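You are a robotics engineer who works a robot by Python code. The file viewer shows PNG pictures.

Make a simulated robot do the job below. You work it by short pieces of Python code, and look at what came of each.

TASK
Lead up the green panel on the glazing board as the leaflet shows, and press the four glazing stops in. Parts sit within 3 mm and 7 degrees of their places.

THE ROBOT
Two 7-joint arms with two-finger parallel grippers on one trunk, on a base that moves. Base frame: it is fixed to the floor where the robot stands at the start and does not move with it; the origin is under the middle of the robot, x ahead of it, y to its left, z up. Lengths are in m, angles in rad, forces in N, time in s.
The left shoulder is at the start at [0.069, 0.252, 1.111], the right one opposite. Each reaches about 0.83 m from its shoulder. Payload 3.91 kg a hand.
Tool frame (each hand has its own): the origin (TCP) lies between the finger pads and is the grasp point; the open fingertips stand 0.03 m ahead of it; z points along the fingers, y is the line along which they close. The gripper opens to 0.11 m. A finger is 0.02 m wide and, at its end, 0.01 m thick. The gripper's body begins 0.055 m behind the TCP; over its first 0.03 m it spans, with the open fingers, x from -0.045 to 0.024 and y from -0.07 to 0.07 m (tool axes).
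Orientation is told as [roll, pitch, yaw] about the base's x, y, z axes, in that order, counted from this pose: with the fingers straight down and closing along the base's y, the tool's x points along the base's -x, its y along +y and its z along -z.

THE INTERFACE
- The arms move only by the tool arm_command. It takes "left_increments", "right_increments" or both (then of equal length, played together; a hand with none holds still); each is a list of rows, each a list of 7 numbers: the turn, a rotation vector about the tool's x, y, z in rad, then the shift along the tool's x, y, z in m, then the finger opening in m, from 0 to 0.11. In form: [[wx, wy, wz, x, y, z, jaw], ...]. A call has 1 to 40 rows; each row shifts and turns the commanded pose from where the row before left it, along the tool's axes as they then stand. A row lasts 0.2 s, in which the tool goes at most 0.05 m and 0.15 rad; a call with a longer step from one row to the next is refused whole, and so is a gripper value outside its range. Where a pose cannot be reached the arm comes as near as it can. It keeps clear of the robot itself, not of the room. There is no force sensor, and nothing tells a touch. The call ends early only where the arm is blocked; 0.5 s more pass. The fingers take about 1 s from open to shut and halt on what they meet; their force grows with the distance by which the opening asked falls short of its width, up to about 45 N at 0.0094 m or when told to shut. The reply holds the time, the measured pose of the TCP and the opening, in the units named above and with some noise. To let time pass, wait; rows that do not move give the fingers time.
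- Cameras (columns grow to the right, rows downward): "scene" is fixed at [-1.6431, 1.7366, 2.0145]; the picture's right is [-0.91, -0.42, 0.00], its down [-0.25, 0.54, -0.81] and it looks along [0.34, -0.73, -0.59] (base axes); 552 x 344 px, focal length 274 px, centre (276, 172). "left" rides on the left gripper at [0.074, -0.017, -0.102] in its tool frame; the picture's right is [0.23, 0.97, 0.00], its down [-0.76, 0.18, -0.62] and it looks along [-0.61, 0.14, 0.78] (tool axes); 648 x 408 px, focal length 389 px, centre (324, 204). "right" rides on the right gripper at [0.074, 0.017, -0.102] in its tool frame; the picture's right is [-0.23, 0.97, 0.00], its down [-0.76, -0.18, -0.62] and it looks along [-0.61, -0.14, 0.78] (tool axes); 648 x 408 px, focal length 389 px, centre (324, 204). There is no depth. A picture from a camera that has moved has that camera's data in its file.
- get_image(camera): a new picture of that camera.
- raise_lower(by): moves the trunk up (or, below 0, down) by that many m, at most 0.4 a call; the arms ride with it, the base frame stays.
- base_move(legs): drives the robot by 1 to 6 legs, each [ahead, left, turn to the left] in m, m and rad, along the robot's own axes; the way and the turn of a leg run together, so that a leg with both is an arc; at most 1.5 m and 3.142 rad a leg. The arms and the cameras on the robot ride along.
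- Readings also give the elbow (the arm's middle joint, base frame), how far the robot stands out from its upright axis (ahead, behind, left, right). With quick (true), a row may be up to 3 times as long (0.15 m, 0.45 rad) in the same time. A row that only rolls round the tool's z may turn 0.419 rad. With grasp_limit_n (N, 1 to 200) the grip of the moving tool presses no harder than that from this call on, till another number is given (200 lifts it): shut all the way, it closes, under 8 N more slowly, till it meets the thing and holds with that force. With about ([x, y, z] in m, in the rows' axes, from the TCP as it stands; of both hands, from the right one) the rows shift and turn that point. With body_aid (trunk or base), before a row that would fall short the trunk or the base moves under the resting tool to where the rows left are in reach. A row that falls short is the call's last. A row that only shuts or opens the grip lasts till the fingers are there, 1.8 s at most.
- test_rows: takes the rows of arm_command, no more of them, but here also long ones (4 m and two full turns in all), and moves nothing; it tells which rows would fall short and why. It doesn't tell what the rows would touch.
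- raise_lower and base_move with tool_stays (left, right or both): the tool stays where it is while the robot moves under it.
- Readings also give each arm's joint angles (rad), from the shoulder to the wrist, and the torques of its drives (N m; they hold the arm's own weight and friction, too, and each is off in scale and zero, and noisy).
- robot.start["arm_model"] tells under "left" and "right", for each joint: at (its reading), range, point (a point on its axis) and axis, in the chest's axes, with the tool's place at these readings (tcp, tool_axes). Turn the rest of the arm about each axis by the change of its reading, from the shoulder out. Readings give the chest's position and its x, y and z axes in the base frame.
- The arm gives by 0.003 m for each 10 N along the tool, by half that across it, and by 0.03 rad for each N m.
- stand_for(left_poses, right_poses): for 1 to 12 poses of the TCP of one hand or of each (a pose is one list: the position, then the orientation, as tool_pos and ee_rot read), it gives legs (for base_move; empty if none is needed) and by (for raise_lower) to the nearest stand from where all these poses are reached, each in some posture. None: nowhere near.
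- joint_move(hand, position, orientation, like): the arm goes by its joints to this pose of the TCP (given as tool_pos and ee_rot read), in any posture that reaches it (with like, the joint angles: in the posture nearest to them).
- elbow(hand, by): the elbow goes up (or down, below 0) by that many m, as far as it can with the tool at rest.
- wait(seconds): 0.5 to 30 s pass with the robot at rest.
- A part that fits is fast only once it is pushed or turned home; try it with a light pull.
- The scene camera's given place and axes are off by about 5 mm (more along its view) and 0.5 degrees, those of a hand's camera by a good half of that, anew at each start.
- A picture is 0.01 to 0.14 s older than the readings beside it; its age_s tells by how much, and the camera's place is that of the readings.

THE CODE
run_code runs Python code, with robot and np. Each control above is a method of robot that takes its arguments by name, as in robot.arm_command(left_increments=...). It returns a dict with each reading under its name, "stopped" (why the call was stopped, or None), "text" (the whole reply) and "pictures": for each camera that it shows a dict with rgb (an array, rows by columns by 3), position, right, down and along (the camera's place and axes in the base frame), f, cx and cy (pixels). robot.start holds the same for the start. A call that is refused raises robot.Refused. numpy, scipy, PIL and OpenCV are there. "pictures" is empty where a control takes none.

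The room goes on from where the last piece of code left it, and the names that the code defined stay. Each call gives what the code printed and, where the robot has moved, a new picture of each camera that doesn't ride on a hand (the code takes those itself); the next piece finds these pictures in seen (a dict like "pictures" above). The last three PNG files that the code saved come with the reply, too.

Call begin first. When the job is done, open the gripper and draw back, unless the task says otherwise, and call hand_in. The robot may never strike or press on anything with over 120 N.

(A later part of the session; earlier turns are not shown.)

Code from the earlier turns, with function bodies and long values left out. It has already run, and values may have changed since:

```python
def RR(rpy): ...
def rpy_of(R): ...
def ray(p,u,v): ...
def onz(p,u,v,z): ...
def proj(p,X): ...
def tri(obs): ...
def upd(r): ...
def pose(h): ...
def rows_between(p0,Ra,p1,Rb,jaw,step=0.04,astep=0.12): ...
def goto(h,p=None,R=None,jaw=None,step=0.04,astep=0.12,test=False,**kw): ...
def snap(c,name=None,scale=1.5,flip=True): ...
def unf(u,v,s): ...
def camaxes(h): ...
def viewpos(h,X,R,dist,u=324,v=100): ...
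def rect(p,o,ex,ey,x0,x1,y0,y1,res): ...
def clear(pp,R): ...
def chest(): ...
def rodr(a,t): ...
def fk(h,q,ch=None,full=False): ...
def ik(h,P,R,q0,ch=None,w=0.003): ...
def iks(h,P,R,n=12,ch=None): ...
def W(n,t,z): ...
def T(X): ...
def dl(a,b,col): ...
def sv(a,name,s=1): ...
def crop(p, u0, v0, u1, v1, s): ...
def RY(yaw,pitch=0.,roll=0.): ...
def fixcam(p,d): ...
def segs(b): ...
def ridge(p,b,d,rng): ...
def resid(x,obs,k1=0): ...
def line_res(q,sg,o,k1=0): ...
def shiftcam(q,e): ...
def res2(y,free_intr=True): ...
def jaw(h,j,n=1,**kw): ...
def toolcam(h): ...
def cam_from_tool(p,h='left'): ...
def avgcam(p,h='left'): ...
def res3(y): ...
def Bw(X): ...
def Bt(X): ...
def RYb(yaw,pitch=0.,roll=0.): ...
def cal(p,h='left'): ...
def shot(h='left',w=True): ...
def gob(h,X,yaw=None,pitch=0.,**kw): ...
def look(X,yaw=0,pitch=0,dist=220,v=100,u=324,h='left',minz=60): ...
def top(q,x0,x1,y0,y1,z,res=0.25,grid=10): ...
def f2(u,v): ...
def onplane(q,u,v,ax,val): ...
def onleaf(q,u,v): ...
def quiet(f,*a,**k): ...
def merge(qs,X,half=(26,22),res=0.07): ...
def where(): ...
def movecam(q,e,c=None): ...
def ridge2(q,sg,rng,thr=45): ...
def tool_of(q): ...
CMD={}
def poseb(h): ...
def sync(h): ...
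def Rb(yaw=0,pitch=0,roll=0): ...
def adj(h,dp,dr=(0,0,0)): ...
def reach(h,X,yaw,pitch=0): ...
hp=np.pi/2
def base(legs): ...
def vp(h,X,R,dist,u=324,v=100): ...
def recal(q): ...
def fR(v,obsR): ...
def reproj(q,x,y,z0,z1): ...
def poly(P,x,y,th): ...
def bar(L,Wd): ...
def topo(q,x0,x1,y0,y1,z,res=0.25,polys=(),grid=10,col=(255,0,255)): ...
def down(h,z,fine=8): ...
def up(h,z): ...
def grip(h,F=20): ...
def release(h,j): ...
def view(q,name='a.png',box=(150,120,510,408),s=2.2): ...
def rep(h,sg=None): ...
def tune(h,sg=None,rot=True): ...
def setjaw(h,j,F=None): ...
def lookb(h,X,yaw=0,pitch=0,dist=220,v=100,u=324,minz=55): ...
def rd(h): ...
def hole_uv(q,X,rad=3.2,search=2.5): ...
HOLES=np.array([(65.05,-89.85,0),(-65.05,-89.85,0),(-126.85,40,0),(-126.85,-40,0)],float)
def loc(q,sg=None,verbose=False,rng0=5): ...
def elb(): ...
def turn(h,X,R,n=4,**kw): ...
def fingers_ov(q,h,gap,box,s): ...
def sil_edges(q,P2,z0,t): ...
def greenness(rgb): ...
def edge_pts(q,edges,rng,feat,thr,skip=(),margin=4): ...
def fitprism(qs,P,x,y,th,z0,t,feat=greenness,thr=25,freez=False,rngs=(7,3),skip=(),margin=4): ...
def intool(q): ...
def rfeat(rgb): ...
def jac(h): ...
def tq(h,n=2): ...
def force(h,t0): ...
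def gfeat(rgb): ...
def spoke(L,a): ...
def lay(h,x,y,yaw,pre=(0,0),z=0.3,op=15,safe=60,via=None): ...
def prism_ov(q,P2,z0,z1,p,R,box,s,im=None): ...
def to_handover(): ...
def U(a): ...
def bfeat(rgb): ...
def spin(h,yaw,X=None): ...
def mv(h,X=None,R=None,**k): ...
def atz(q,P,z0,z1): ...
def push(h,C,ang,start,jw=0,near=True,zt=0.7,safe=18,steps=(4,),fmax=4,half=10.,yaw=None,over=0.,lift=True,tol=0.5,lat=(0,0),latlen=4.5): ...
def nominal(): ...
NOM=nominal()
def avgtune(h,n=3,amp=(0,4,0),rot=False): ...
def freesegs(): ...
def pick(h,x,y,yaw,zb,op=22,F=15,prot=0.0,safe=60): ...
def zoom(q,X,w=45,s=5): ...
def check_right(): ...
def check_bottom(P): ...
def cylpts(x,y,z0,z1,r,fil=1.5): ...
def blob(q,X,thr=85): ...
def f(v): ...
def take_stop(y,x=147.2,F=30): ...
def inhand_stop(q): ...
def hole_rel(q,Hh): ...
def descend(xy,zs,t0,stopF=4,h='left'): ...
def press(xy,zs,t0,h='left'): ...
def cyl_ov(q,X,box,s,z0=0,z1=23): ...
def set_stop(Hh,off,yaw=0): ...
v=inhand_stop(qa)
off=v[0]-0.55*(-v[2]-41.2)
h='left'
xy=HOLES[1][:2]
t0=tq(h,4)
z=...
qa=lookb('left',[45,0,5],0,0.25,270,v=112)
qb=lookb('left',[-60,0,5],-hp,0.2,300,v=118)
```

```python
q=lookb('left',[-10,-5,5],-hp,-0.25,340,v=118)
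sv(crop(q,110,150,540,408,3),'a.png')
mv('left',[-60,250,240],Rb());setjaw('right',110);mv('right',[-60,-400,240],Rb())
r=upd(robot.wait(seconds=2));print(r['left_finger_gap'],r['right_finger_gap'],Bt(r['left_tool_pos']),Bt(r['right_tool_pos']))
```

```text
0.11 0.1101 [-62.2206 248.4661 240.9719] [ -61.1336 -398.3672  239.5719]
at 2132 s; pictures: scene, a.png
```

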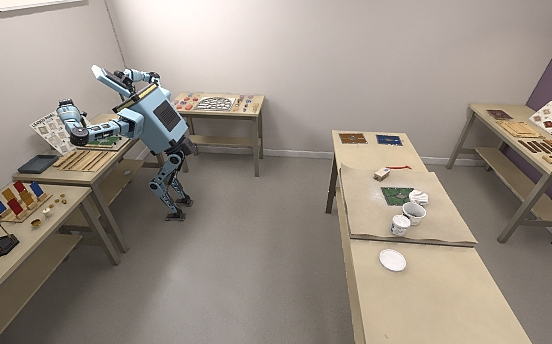

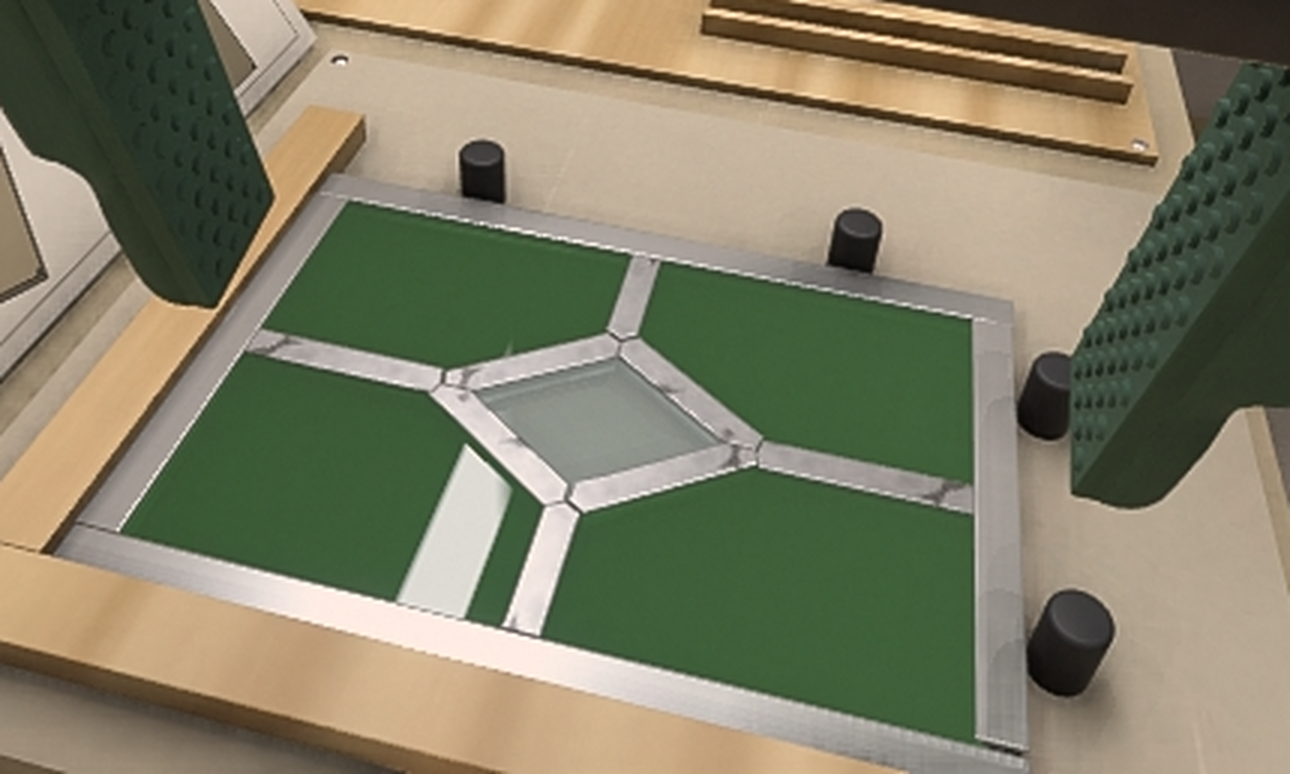

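Request:
hand_in()

```text
Handed in.
```

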